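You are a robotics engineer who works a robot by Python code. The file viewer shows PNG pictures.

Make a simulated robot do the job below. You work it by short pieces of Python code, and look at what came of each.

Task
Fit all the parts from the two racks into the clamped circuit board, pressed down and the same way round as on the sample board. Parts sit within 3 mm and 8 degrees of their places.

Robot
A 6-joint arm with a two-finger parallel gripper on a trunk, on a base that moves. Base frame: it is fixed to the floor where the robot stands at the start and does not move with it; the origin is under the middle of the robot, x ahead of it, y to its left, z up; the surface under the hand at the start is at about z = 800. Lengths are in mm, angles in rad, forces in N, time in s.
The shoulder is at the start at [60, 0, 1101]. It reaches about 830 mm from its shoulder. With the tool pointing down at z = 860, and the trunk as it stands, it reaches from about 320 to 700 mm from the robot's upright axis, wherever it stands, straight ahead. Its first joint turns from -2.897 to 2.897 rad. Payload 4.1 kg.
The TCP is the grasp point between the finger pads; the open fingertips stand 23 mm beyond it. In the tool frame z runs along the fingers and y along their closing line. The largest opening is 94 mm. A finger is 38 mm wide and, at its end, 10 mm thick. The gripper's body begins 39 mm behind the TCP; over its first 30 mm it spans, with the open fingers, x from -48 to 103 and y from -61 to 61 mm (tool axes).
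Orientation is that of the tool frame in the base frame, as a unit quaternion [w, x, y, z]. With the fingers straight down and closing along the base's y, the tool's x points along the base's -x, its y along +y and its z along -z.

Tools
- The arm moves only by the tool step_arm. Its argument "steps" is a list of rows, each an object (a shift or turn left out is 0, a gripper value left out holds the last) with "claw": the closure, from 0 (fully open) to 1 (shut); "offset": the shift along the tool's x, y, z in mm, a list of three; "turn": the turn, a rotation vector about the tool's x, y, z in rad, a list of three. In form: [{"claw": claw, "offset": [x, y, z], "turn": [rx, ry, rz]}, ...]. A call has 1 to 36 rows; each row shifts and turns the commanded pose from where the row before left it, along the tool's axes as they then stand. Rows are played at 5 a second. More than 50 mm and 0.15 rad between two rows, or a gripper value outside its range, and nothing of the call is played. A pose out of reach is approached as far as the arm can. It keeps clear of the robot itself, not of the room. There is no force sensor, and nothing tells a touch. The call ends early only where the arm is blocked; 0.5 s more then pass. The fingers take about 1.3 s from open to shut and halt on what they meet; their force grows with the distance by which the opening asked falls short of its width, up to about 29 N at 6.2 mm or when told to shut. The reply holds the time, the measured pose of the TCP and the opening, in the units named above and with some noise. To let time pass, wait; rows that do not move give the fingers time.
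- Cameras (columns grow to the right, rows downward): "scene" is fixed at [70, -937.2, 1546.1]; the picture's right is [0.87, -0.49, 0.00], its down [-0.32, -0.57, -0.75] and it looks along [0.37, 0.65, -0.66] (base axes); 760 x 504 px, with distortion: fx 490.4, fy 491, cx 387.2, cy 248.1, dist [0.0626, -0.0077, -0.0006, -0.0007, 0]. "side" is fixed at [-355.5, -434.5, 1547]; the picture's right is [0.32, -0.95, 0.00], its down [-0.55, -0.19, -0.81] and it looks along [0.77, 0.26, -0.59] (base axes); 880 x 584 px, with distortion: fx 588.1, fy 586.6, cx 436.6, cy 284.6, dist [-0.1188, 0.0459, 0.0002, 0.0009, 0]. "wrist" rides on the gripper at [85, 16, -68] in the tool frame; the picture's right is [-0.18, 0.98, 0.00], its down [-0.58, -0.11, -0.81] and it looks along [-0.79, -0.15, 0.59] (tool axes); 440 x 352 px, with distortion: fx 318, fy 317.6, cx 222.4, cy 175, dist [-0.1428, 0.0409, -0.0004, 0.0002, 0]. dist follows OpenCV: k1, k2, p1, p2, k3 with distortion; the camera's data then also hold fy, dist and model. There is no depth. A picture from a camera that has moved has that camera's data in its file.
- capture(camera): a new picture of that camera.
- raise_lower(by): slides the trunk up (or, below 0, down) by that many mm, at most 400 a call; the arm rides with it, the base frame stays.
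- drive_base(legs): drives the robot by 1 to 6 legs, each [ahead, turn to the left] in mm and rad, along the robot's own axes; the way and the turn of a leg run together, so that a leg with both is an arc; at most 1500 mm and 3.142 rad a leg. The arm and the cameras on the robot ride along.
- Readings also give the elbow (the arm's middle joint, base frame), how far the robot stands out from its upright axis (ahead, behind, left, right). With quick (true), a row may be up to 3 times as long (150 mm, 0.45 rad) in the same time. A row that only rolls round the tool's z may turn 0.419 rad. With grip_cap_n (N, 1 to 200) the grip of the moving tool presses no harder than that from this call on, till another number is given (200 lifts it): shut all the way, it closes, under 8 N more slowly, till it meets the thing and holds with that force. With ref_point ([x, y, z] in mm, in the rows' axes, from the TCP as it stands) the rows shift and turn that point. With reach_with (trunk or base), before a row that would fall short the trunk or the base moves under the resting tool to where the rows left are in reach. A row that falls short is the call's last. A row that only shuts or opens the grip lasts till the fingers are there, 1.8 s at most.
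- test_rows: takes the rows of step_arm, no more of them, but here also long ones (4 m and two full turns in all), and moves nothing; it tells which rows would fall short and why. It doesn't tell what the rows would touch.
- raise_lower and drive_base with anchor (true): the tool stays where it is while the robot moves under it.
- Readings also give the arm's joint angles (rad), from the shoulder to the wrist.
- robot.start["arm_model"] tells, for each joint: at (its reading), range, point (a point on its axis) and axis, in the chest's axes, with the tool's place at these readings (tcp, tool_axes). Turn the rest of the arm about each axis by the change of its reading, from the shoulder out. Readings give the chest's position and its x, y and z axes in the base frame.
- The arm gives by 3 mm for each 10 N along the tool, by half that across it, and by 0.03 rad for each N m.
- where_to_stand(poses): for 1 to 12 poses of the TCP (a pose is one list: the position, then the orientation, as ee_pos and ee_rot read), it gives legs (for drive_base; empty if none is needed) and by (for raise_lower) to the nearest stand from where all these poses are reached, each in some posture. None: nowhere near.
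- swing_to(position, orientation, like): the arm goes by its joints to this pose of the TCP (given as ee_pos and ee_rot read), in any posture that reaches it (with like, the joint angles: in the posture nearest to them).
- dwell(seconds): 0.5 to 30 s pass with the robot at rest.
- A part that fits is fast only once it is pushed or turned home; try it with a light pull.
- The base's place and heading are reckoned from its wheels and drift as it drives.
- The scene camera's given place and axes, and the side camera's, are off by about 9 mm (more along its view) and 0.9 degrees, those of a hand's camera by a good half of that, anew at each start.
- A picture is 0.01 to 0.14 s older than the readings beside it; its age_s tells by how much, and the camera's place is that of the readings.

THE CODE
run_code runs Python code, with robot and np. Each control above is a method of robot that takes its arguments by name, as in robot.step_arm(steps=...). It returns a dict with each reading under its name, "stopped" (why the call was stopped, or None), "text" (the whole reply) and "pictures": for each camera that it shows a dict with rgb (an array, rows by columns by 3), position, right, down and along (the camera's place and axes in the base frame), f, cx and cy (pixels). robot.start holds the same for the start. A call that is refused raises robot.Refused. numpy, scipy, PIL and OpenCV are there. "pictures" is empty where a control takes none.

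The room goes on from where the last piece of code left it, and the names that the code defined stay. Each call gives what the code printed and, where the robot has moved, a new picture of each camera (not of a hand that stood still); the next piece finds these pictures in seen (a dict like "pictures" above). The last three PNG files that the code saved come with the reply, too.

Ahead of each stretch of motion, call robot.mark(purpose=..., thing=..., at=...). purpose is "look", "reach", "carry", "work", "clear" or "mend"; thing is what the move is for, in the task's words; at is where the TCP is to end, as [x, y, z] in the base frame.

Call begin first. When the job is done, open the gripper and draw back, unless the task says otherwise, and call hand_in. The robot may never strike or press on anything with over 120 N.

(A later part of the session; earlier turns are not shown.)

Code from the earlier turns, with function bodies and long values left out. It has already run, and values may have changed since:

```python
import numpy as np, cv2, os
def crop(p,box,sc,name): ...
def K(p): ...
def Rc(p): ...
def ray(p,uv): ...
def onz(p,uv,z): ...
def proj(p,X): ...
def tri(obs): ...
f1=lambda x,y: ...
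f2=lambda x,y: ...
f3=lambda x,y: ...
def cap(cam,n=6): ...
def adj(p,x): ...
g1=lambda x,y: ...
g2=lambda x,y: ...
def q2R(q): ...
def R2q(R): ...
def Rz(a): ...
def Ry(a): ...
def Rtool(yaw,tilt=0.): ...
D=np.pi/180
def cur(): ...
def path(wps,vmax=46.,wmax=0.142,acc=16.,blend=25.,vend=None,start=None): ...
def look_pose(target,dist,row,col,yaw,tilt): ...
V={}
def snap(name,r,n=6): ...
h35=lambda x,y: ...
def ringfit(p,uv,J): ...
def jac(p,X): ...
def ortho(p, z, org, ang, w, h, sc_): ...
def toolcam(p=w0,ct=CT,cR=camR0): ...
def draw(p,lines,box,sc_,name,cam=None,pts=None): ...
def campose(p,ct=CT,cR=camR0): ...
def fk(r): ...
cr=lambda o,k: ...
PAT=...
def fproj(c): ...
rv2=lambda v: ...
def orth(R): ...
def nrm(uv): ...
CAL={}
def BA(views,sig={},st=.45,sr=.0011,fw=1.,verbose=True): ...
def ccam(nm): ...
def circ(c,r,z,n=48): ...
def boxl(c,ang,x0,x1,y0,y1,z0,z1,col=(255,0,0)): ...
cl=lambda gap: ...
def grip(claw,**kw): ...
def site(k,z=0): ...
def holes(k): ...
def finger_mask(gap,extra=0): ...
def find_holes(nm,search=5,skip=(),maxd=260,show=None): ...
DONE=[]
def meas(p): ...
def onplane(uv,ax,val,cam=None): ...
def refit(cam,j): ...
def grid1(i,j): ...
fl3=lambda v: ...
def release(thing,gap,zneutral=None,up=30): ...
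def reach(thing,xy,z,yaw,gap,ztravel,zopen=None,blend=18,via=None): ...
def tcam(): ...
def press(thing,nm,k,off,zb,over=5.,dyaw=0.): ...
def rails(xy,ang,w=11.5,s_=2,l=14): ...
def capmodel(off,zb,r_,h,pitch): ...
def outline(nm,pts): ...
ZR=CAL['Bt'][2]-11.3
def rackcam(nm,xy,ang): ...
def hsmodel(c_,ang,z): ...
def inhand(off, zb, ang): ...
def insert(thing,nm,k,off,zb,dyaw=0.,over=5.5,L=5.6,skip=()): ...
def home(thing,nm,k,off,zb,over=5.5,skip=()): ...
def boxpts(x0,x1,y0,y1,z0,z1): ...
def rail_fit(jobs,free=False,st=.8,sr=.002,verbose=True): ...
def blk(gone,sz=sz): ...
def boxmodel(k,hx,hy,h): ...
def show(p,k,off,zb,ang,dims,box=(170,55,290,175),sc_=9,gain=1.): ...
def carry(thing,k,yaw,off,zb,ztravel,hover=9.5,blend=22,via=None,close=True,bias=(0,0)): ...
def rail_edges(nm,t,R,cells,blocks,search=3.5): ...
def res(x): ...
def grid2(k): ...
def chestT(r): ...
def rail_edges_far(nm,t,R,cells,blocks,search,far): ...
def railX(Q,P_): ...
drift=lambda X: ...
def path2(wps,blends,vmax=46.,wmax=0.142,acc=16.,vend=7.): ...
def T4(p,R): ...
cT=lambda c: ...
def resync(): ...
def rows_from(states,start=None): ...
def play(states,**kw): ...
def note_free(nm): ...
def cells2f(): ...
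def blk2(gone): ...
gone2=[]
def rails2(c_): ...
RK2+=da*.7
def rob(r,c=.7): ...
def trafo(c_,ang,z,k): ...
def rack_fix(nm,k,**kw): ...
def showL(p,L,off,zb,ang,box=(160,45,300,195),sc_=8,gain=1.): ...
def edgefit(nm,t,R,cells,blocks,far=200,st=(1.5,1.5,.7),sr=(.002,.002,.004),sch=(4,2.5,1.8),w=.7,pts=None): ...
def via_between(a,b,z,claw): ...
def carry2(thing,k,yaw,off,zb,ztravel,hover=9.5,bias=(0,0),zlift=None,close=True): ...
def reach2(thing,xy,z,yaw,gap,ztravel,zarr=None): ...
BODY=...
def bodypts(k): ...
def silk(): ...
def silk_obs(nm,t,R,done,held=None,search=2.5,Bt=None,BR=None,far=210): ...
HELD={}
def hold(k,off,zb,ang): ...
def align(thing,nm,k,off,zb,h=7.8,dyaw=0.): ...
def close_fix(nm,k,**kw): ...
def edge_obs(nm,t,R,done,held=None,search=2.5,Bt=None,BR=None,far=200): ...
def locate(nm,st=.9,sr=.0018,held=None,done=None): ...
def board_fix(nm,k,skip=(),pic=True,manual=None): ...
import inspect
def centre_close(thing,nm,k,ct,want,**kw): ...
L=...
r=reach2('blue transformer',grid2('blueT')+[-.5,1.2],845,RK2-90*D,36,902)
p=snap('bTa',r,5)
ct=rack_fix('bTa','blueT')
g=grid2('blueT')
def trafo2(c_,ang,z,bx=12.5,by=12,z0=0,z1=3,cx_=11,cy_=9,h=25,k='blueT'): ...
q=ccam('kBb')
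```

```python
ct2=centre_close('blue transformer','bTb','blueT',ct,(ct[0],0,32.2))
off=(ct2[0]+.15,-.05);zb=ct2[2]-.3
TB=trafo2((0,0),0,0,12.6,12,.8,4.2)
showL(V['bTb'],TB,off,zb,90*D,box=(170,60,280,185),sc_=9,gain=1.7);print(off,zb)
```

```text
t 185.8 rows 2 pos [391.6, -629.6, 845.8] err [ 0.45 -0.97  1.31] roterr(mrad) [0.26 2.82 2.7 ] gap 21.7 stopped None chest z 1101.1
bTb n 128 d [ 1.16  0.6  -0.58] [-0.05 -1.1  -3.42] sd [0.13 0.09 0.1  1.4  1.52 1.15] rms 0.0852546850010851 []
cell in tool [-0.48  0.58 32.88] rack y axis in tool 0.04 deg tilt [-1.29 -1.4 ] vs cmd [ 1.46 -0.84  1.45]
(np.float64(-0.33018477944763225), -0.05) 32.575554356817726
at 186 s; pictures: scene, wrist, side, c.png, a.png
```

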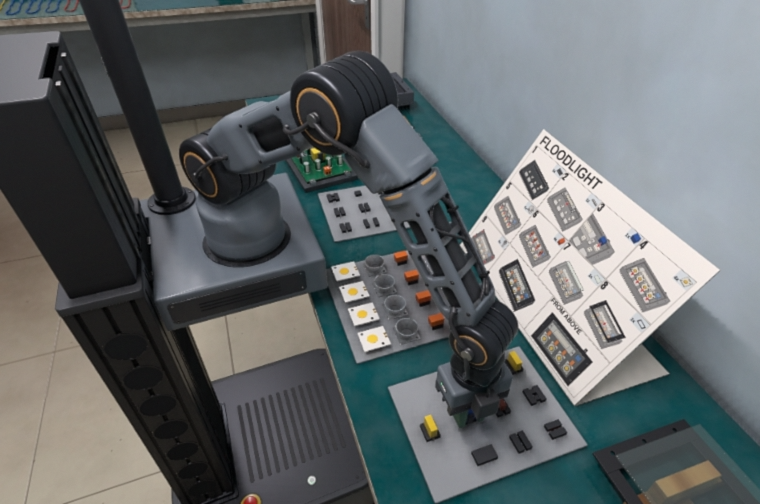

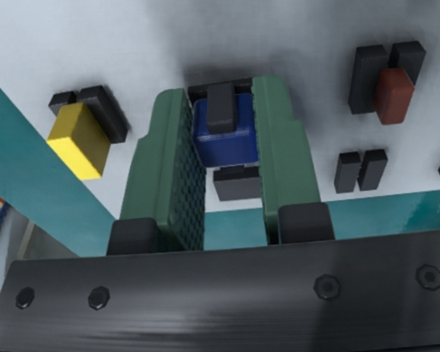

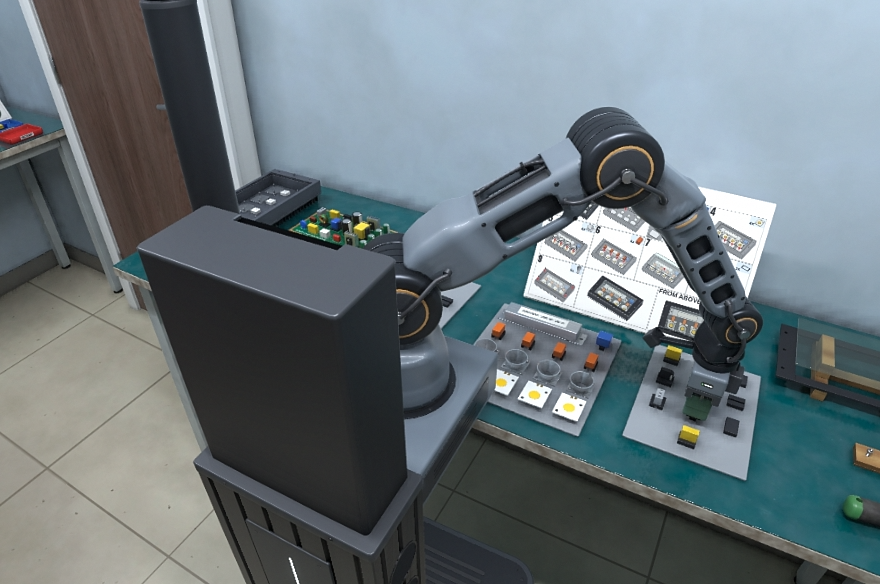

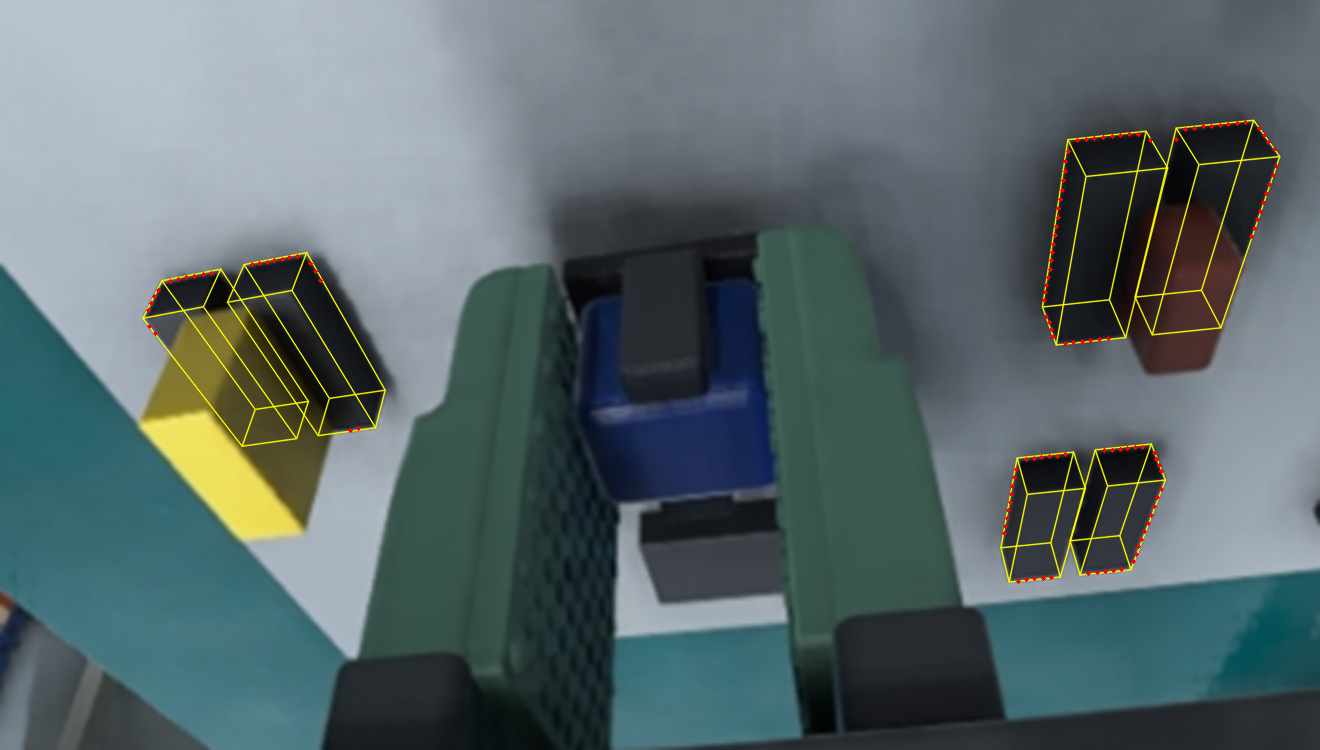

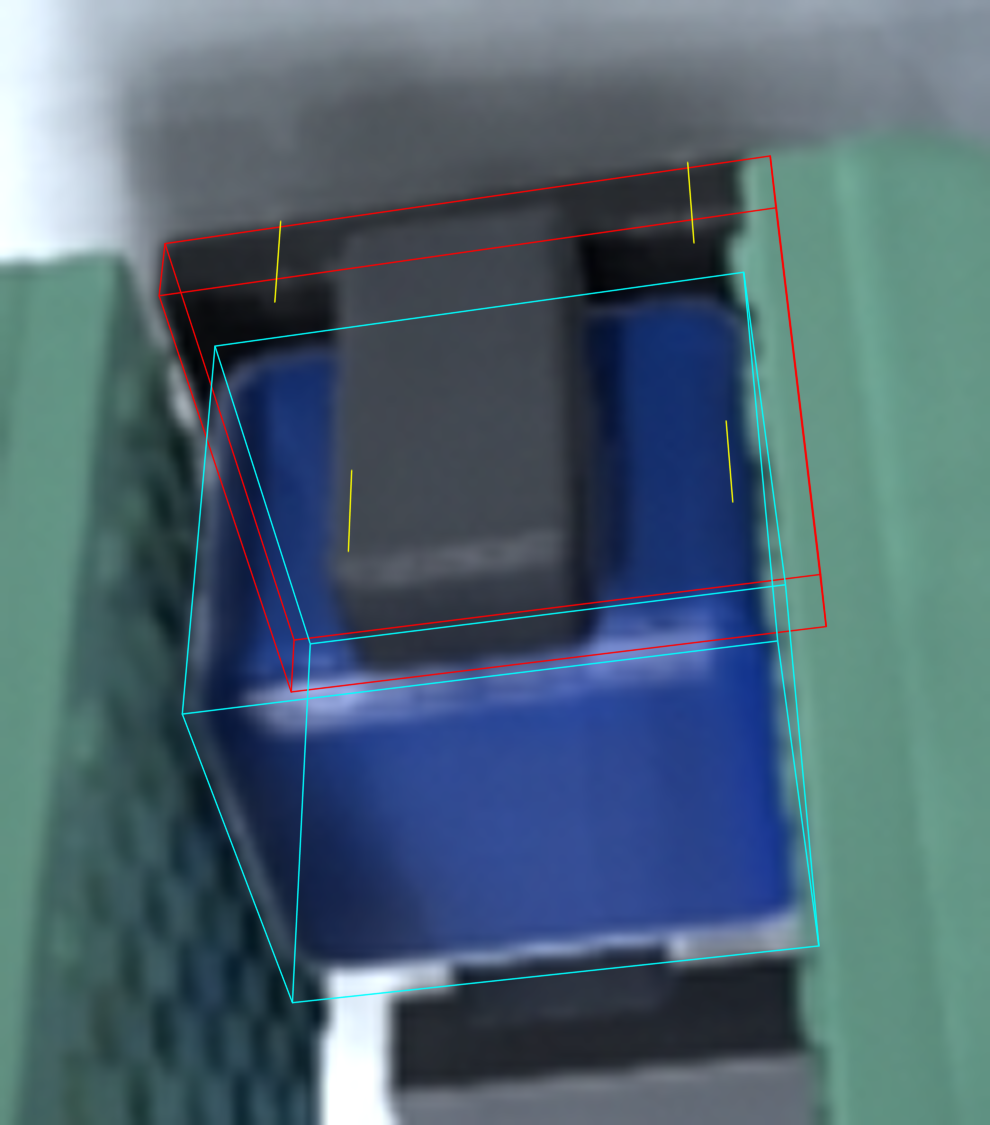

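```python
r=carry2('blue transformer','blueT',CAL['Ba']-90*D,off,zb,908,hover=9.5,close=False,bias=(-.4,.8))
p=snap('bTc',r,5);note_free('bTc');hold('blueT',off,zb,90*D)
sv=board_fix('bTc','blueT');print('offset',sv[:2]-off,'height',sv[2]-zb)
showL(p,TB,off,zb,90*D,box=(170,50,280,185),sc_=9,gain=1.5)
```

```text
t 191.5 rows 26 pos [502.8, 256.7, 866.0] err [-2.16  1.28 -0.43] roterr(mrad) [ 1.36 -1.47 -0.8 ] gap 21.7 stopped None chest z 1101.1
bTc holes 5 of 5 shift px [-3.51 -2.47] ['blueT1', 'bridge0', 'bridge1', 'yF0', 'yN0']
bTc located [504.24 254.61 866.81] d [ 1.09 -1.31  0.27] [-0.81 -1.33  0.14] holes rms 0.05 lines n 132 rms 0.12 sd [0.06 0.06 0.04] vs cmd [-0.72 -0.8   0.38]
site in tool [-0.28  0.97 42.46] board y axis angle in tool 0.04 deg tilt mrad [1.15 2.34]
offset [0.05 1.02] height 9.884664457503895
at 191 s; pictures: scene, wrist, side, c.png, a.png
```

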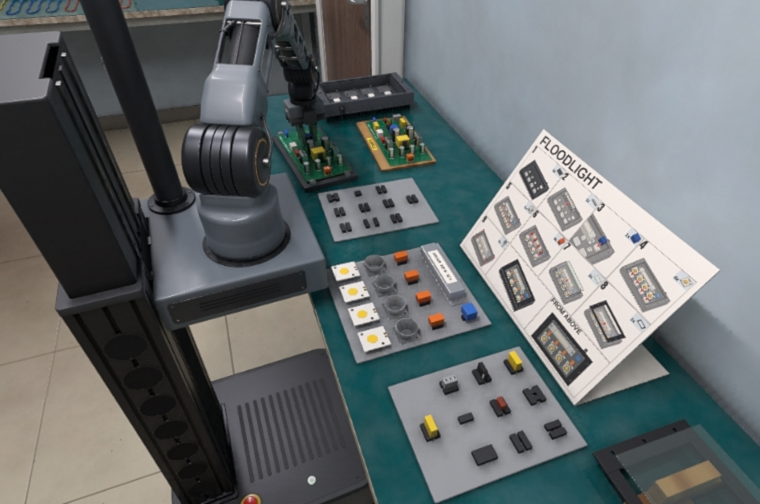

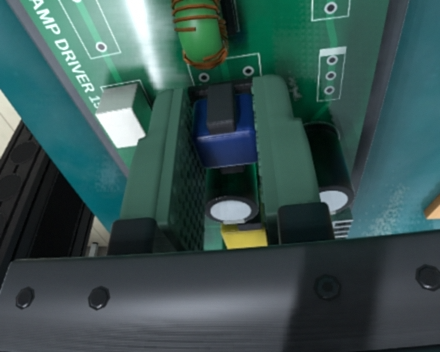

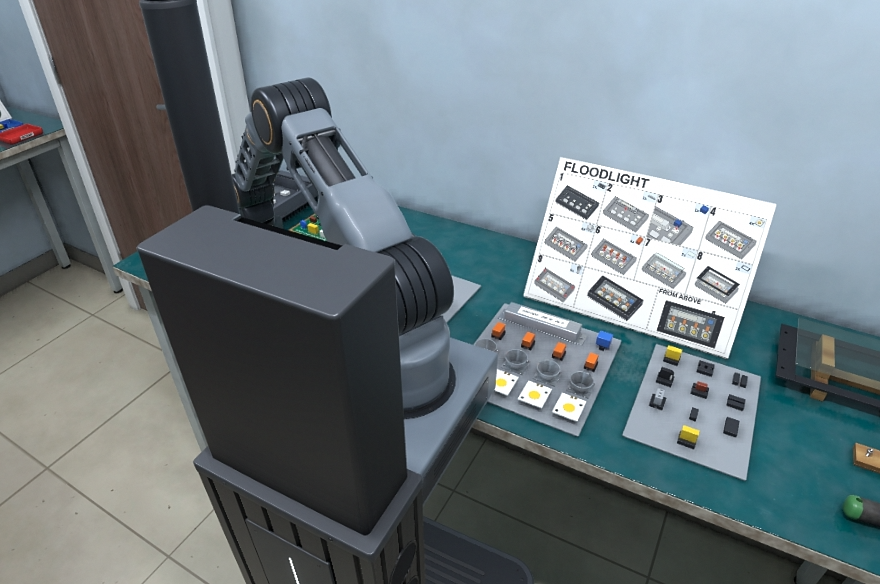

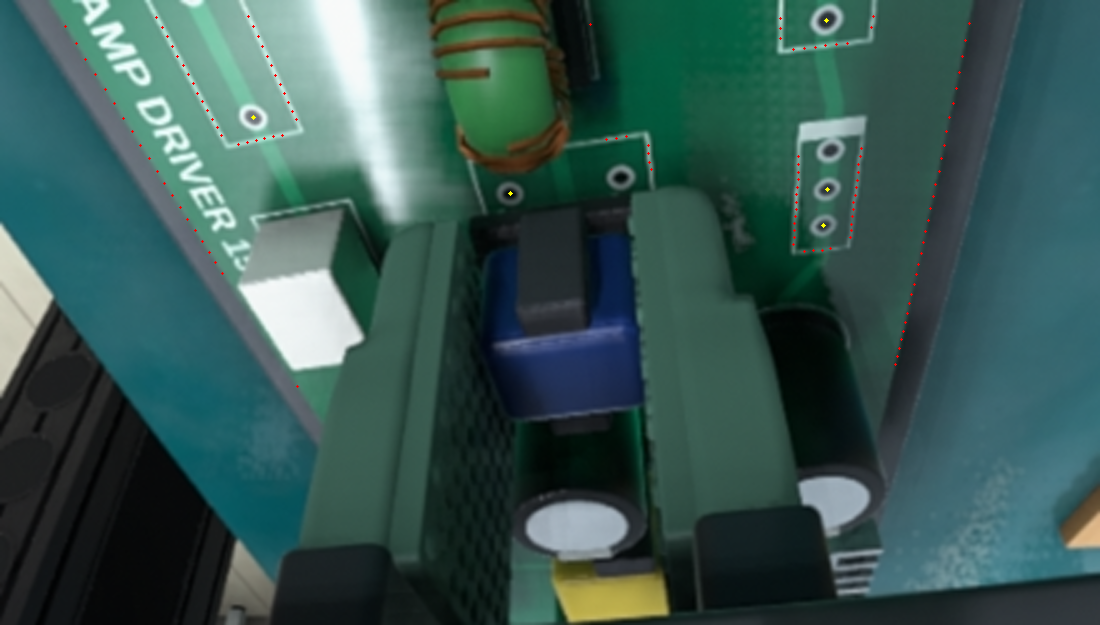

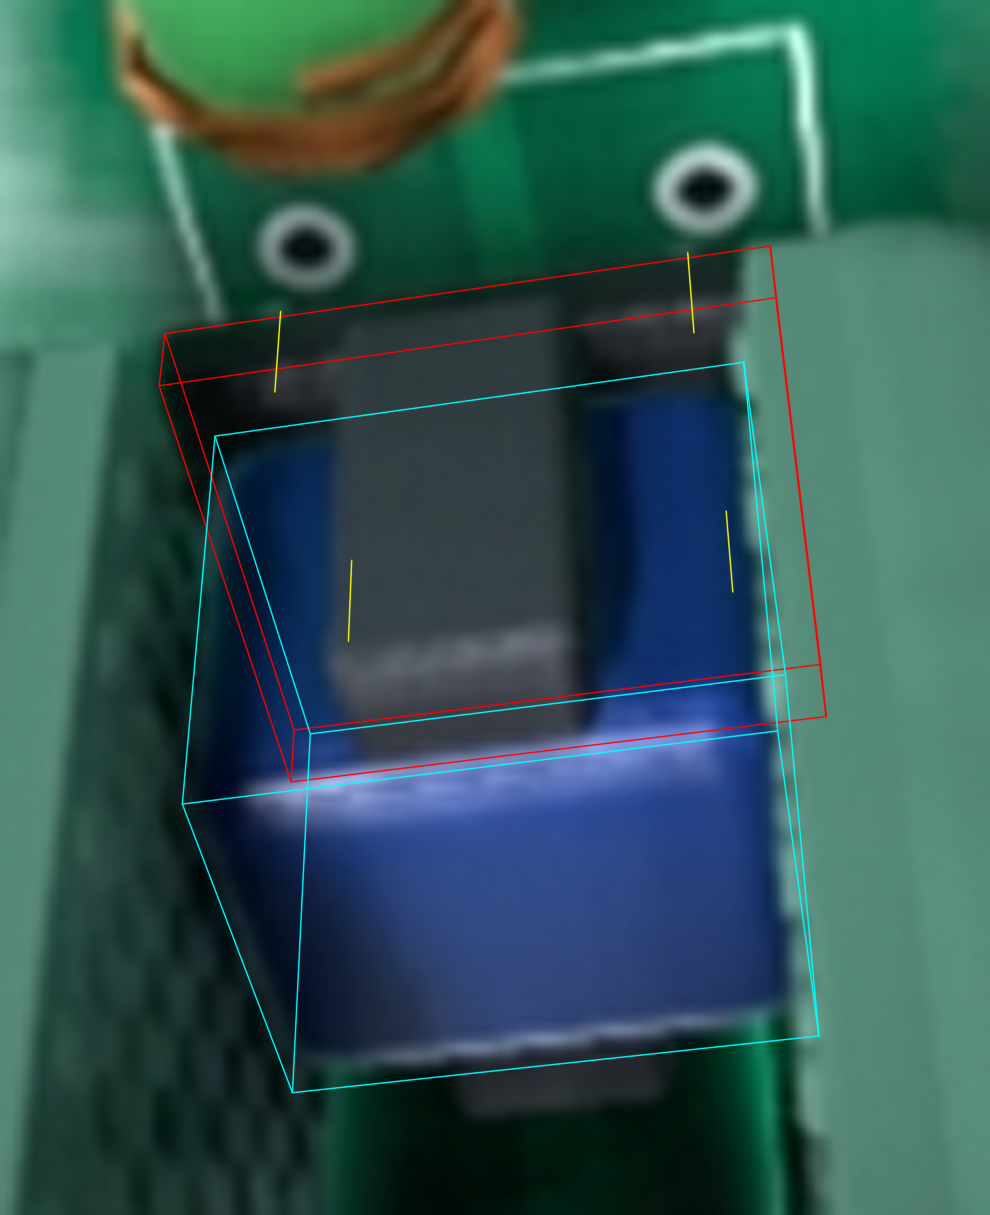

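```python
p,sv=insert('blue transformer','bTc','blueT',off,zb,over=6)
showL(p,TB,off,zb,90*D,box=(170,50,280,185),sc_=9,gain=1.5)
```

```text
correction [ 1.04 -0.02 -9.88]
t 192.5 rows 3 pos [505.3, 255.6, 861.7] err [-0.7   0.21  2.75] roterr(mrad) [ 1.36 -1.47 -0.8 ] gap 21.7 stopped None chest z 1101.2
bTc1 holes 3 of 4 shift px [0.51 0.09] ['bridge0', 'bridge1', 'yF0']
bTc1 located [505.34 254.57 860.95] d [-0.03 -0.66 -0.97] [-1.15 -0.59  0.38] holes rms 0.04 lines n 139 rms 0.12 sd [0.05 0.06 0.05] vs cmd [-0.66 -0.82  2.  ]
site in tool [-0.31 -0.12 36.59] board y axis angle in tool 0.08 deg tilt mrad [1.08 2.33]
height over seat 4.02 offset [ 0.02 -0.07]
t 193.2 rows 2 pos [505.3, 255.9, 857.2] err [-0.7   0.51  6.65] roterr(mrad) [ 1.36 -1.47 -0.8 ] gap 21.7 stopped None chest z 1100.7
bTc2 holes 4 of 4 shift px [-1.6   0.03] ['bridge0', 'bridge1', 'yF0', 'yN0']
bTc2 located [505.36 254.61 856.96] d [ 0.68 -0.69 -0.7 ] [-0.64 -1.05  0.2 ] holes rms 0.04 lines n 139 rms 0.11 sd [0.04 0.05 0.04] vs cmd [-0.63 -0.78  6.41]
site in tool [-0.35 -0.12 32.6 ] board y axis angle in tool 0.05 deg tilt mrad [1.18 2.04]
height over seat 0.03 offset [-0.02 -0.07]
at 193 s; pictures: scene, wrist, side, c.png, a.png
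```

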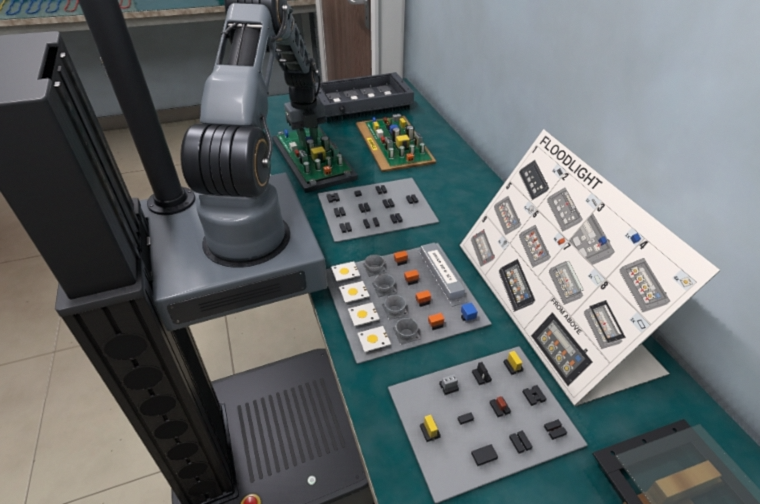

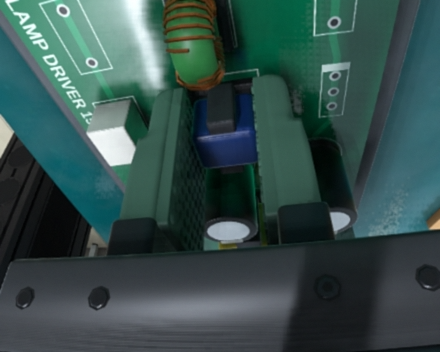

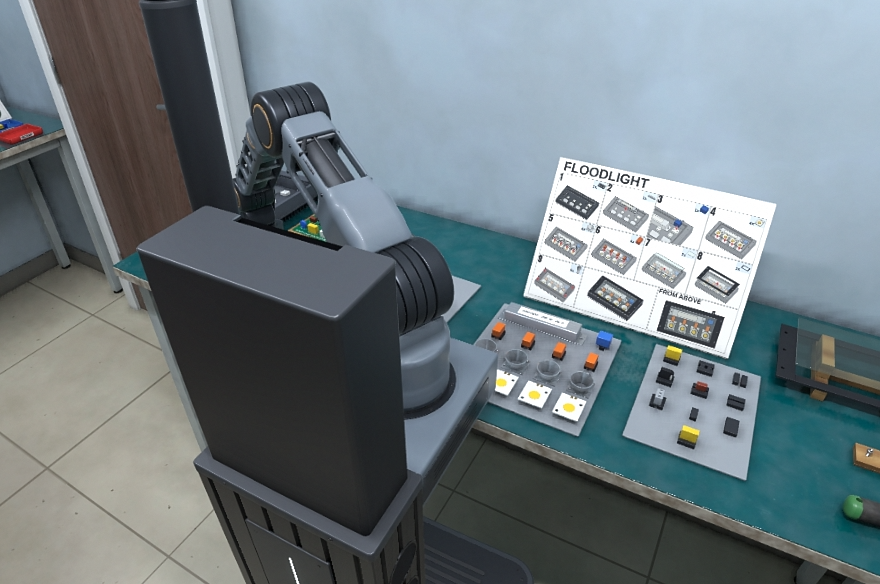

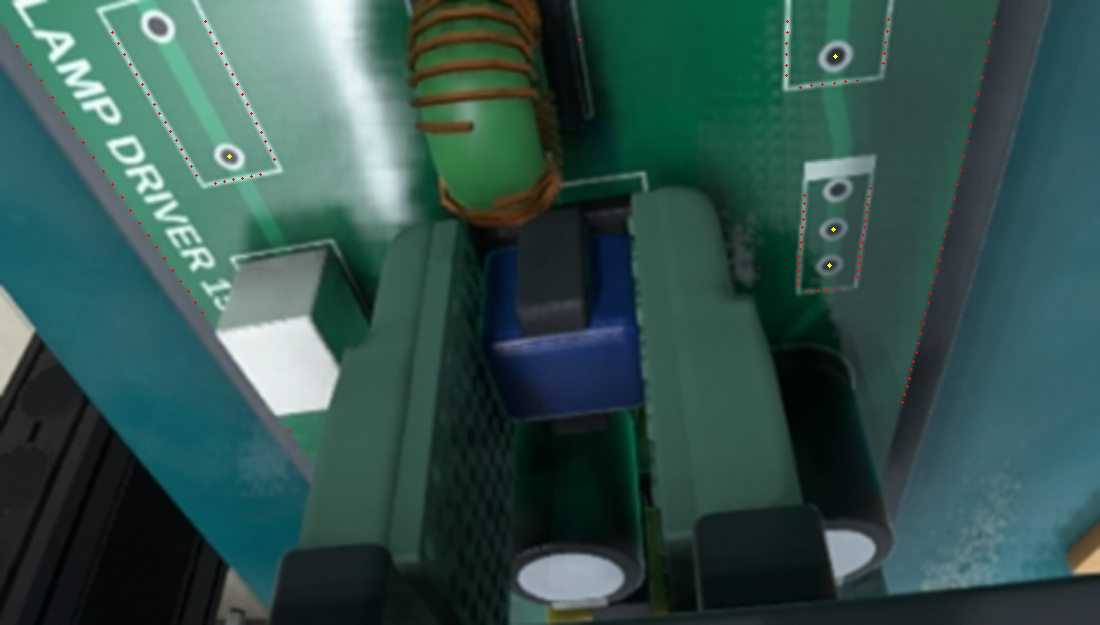

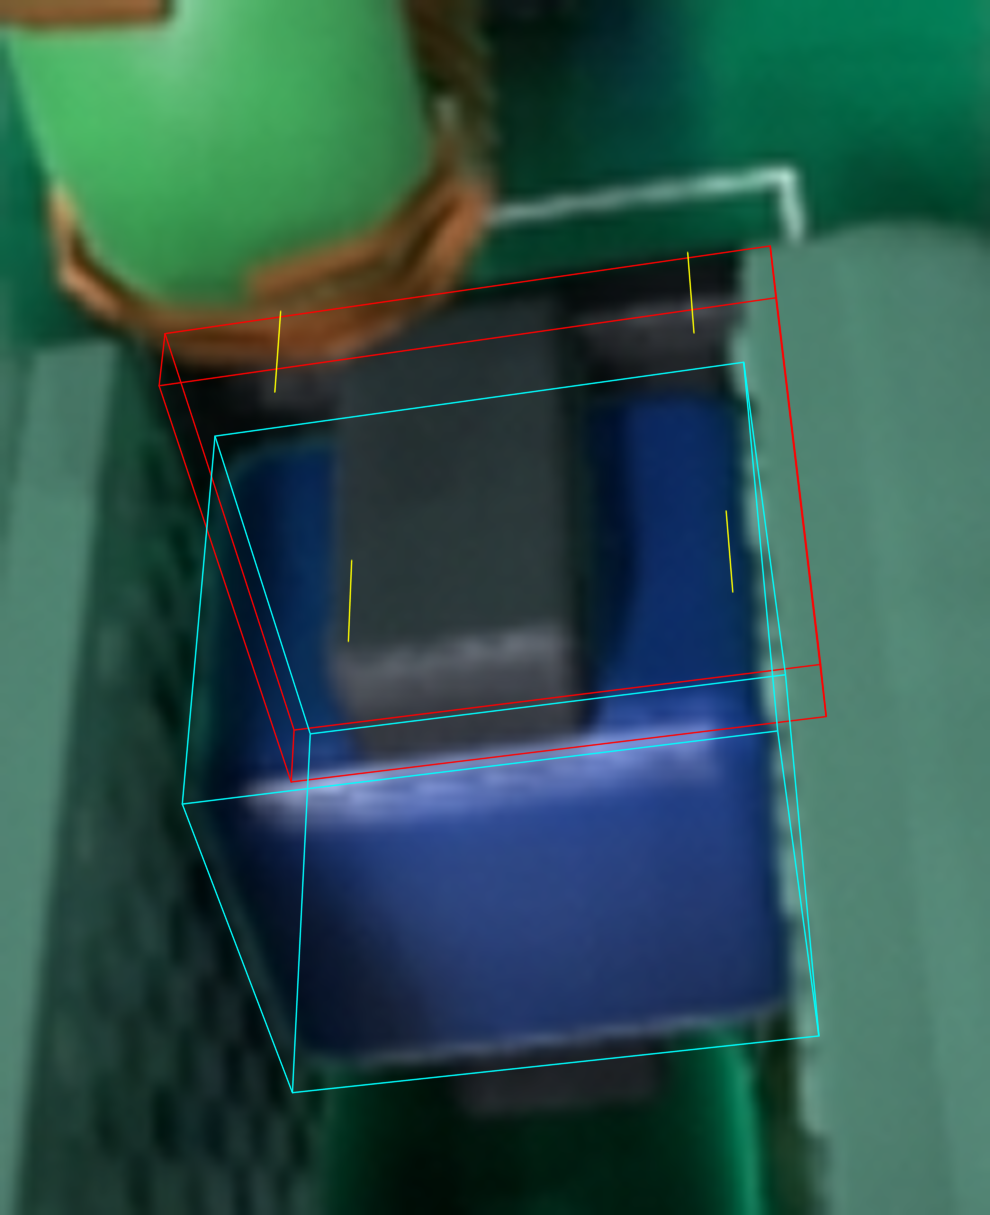

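```python
release('blue transformer',29,CAL['neutral']-.3);DONE.append('blueT');gone2.append('blueT');HELD.clear();resync()
r=reach2('bridge rectifier',grid2('bridge')+[-1.1,1.5],842.8,RK2+90*D,21,902)
p=snap('bra',r,5);note_free('bra');ct=rack_fix('bra','bridge')
show(p,'bridge',ct[:2],ct[2],-90*D,(4,12,20),gain=1.5)
```

```text
t 194.1 rows 2 pos [505.6, 256.1, 854.6] err [-0.4   0.71 -1.65] roterr(mrad) [ 0.   0.  -0.8] gap 28.9 stopped None chest z 1099.9
resync [-0.18 -0.05  0.06] [-0.11  0.17  0.54] shift now [-0.33 -0.07  0.04] rms 0.9604221023382901
t 200.0 rows 28 pos [464.3, -578.9, 841.9] err [ 0.2  -0.12 -0.9 ] roterr(mrad) [1.54 1.28 4.23] gap 20.7 stopped None chest z 1100.0
bra n 107 d [ 0.84 -0.51  0.3 ] [-0.13  0.73 -1.51] sd [0.13 0.09 0.1  1.97 1.76 1.36] rms 0.2816775484068168 []
cell in tool [ 1.14  0.04 29.04] rack y axis in tool 0.13 deg tilt [-0.79  2.48] vs cmd [ 1.41 -0.42 -0.7 ]
at 200 s; pictures: scene, wrist, side, c.png, a.png, b.png
```

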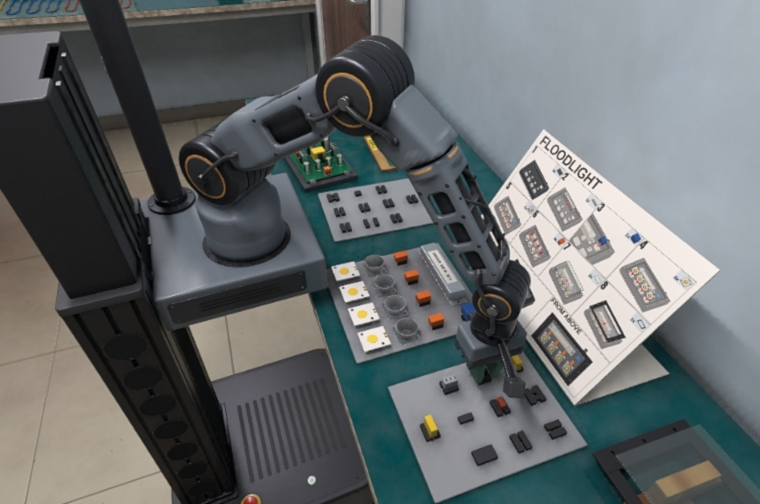

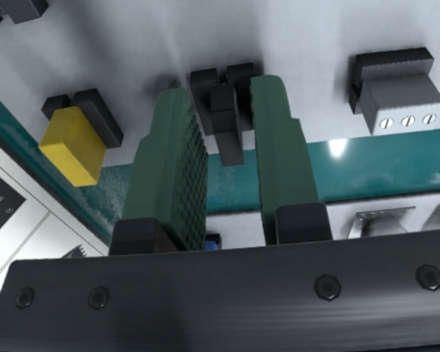

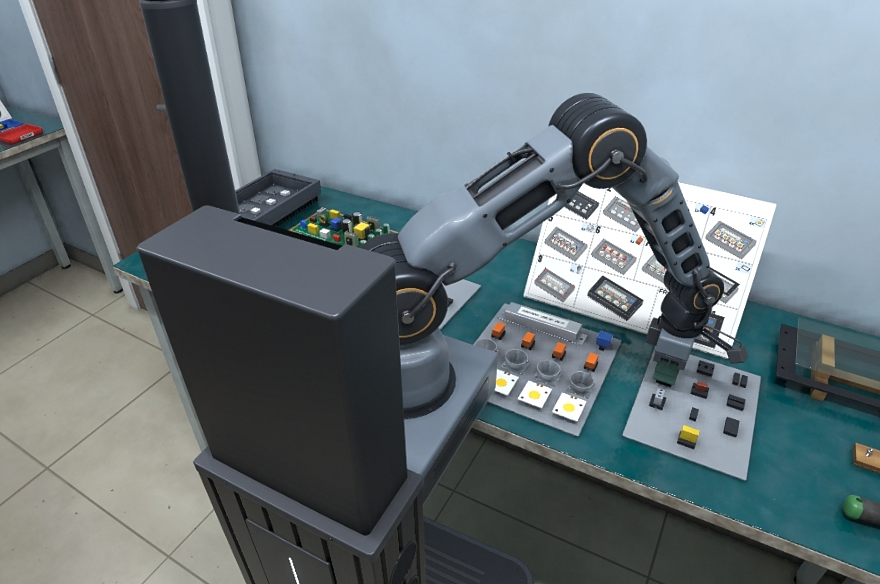

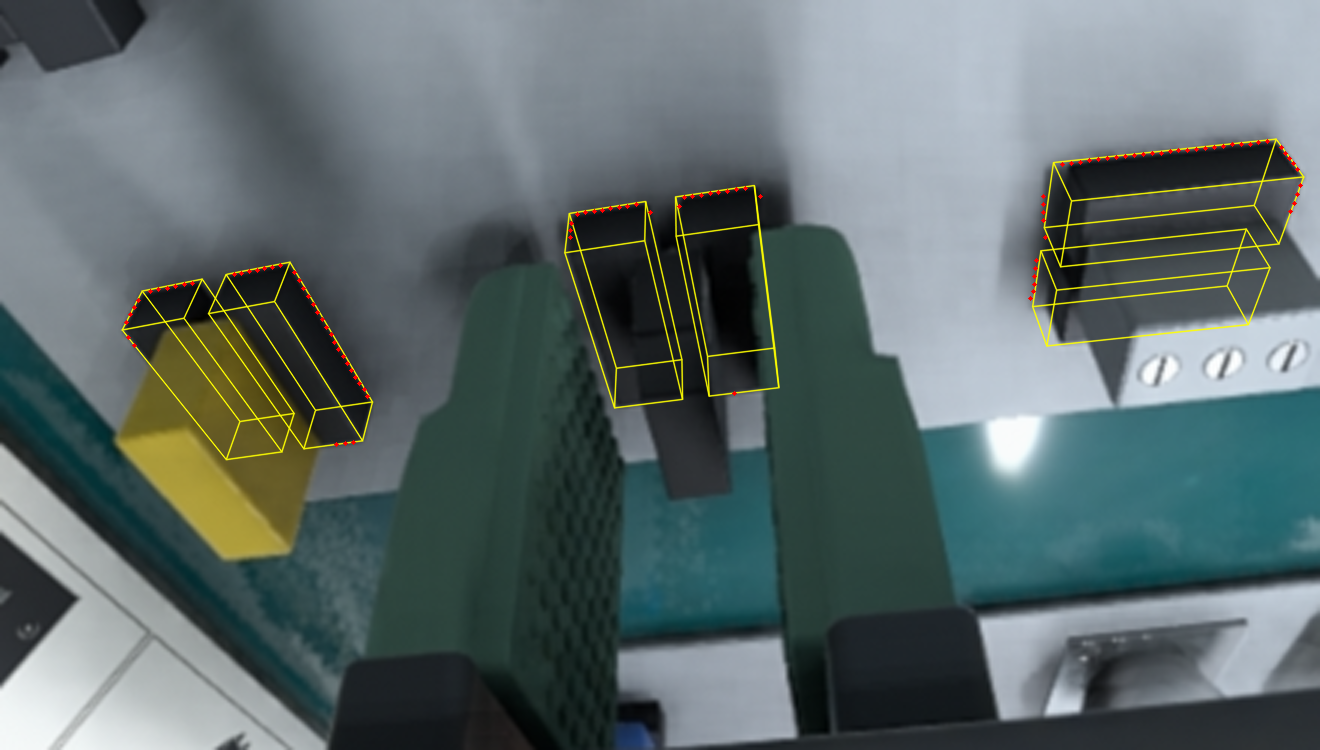

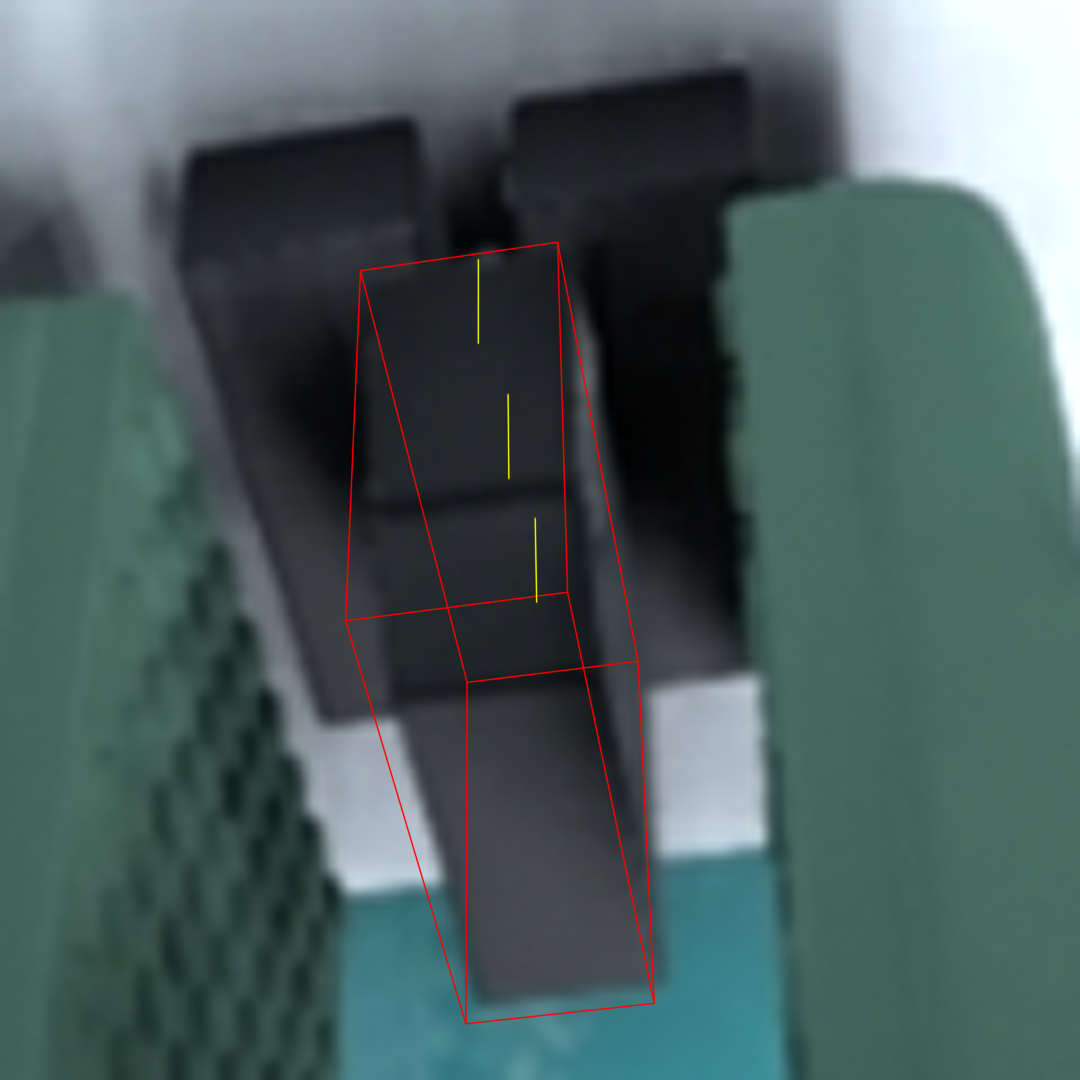

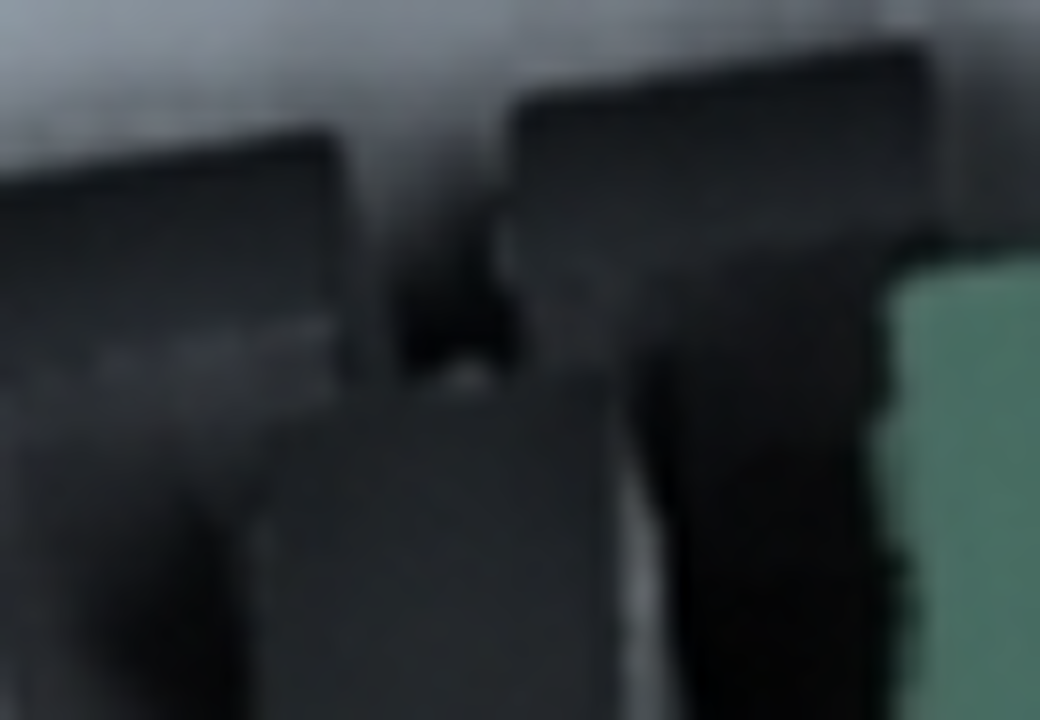

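```python
ct2=close_fix('brb','bridge')
off=(ct2[0]+.15,-.05);zb=ct2[2]-.3
show(V['brb'],'bridge',off,zb,-90*D,(4,12,19),gain=2);print(off,zb)
```

```text
t 201.0 rows 1 pos [464.3, -578.9, 842.1] err [ 0.2  -0.12 -0.7 ] roterr(mrad) [0.26 2.82 4.23] gap 6.8 stopped None chest z 1100.0
brb n 108 d [ 0.95 -0.62  0.33] [-0.07  0.28 -1.38] sd [0.14 0.09 0.1  1.97 1.78 1.38] rms 0.27279150243459155 []
cell in tool [ 1.01  0.14 29.26] rack y axis in tool 0.14 deg tilt [-0.07  2.37] vs cmd [ 1.48 -0.54 -0.48]
(np.float64(1.1606507919759916), -0.05) 28.958980588864588
at 201 s; pictures: scene, wrist, side, c.png, a.png, b.png
```

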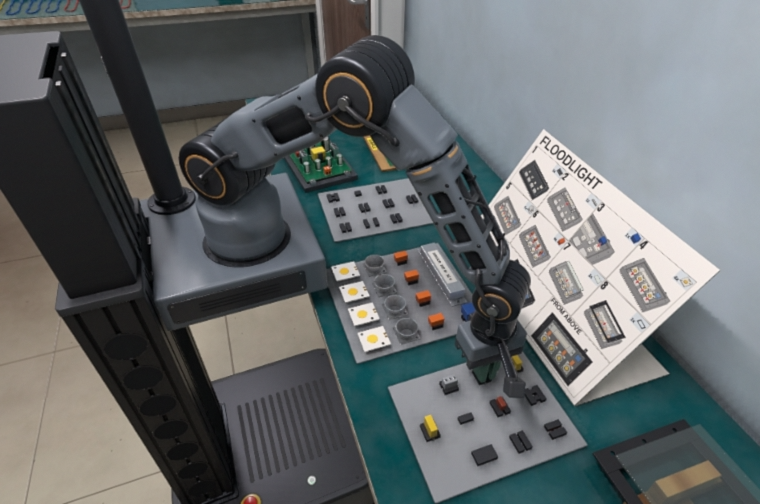

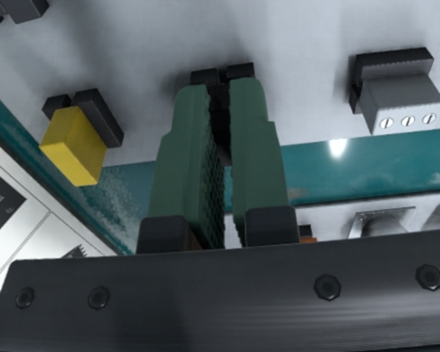

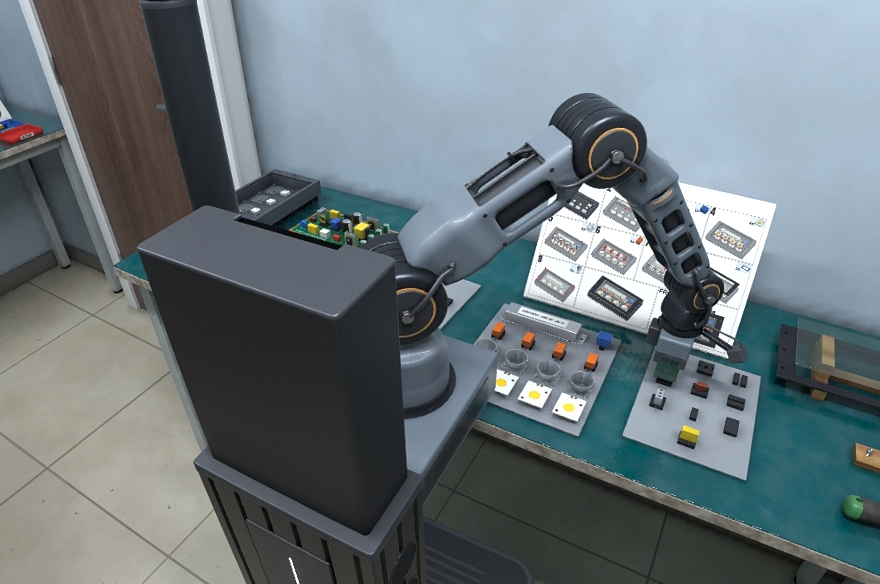

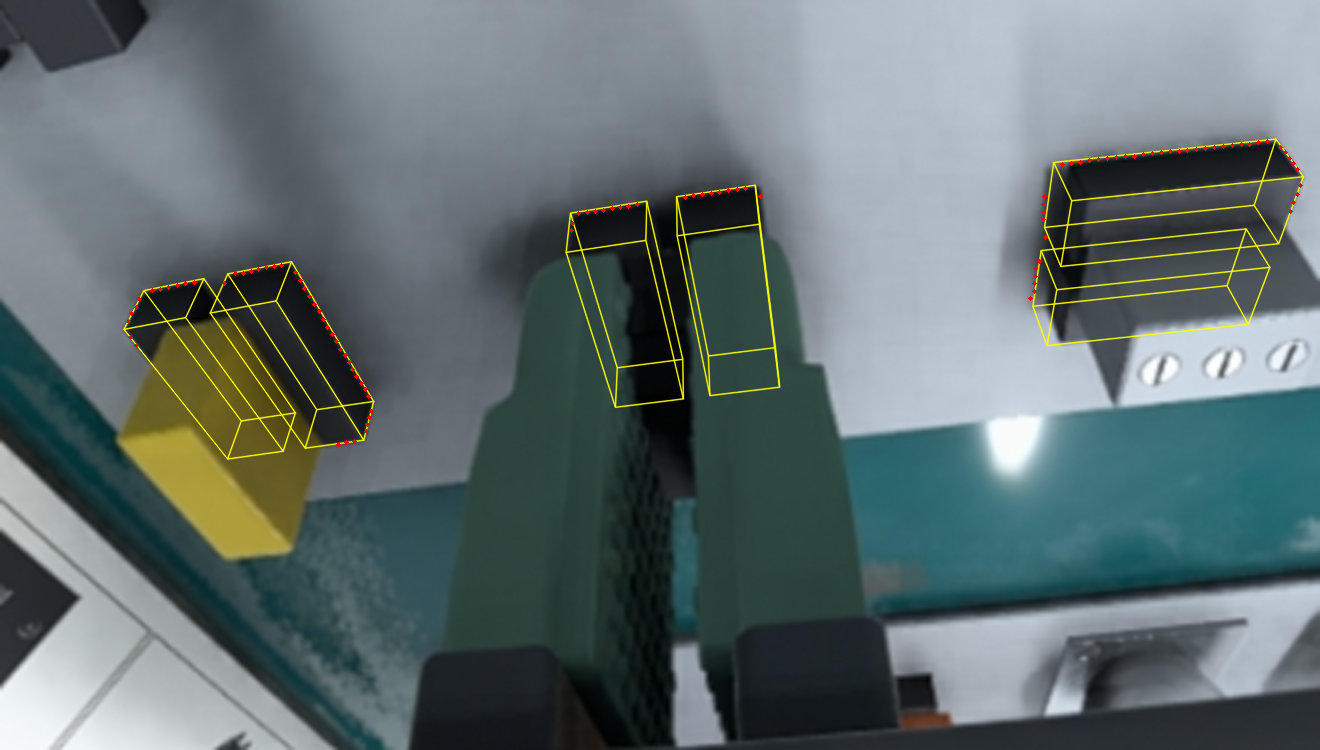

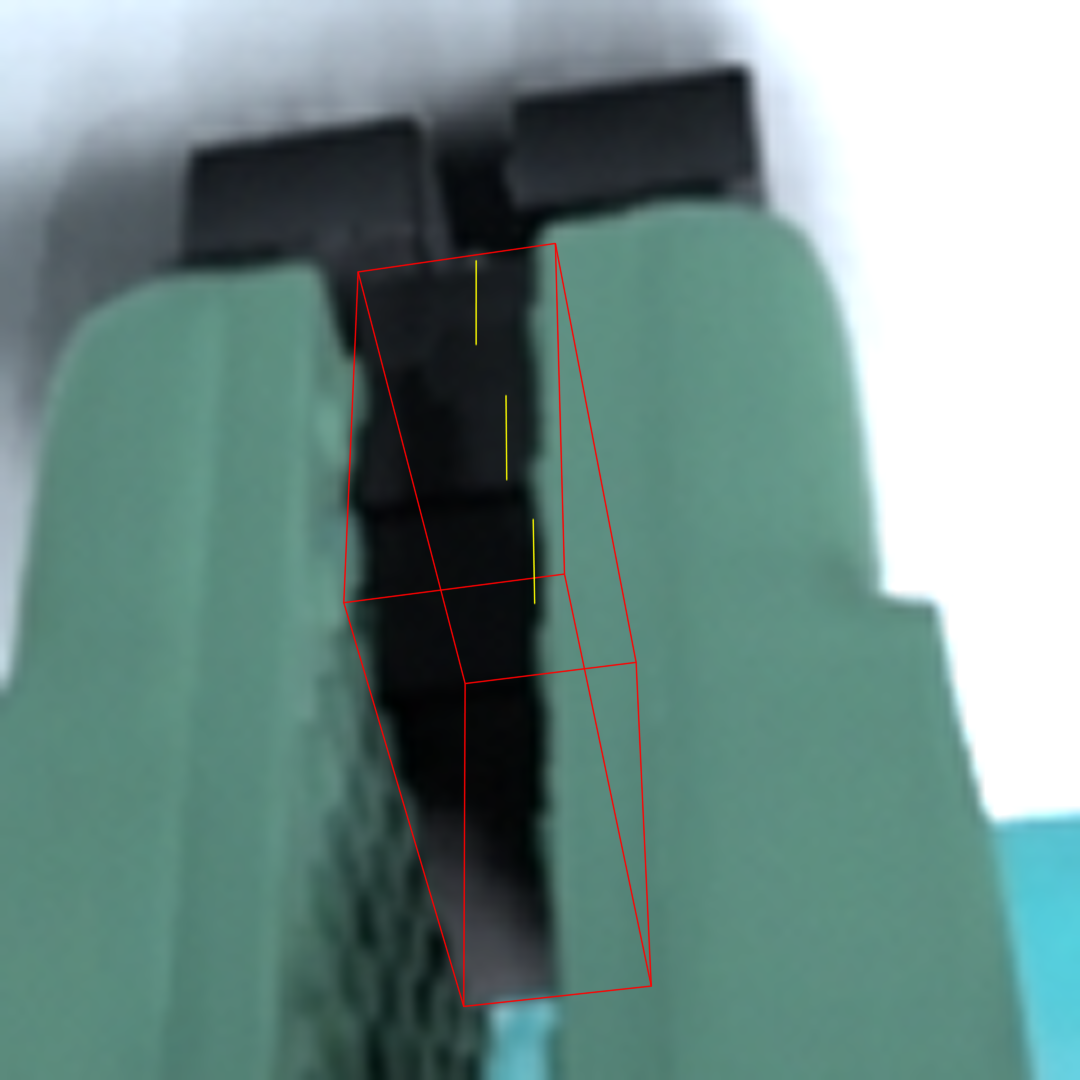

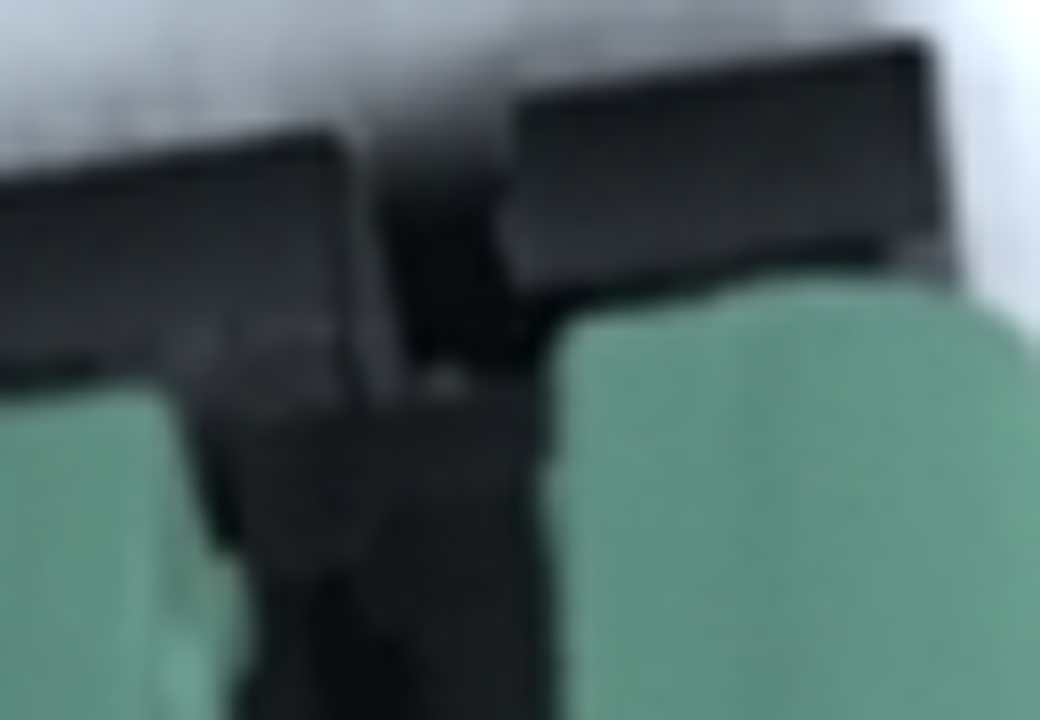

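```python
r=carry2('bridge rectifier','bridge',CAL['Ba']-90*D,off,zb,903,hover=9.5,close=False,bias=(0,.8))
p=snap('brc',r,5);note_free('brc');hold('bridge',off,zb,90*D)
sv=board_fix('brc','bridge');print('offset',sv[:2]-off,'height',sv[2]-zb)
show(p,'bridge',off,zb,90*D,(4,12,19),gain=1.6)
```

```text
t 207.0 rows 28 pos [547.0, 248.5, 862.5] err [-0.1  -2.31 -0.31] roterr(mrad) [-2.83  0.1   6.31] gap 6.8 stopped None chest z 1100.0
brc holes 1 of 1 shift px [-0.78 -1.43] ['yF0']
brc located [546.38 248.15 862.9 ] d [ 0.03 -0.66 -0.2 ] [-0.25 -0.38 -0.83] holes rms 0.02 lines n 41 rms 0.13 sd [0.07 0.15 0.27] vs cmd [-0.72 -2.66  0.1 ]
site in tool [ 3.19  0.51 38.55] board y axis angle in tool 0.31 deg tilt mrad [-2.92  1.13]
offset [2.03 0.56] height 9.58627090877879
at 207 s; pictures: scene, wrist, side, c.png, a.png, b.png
```

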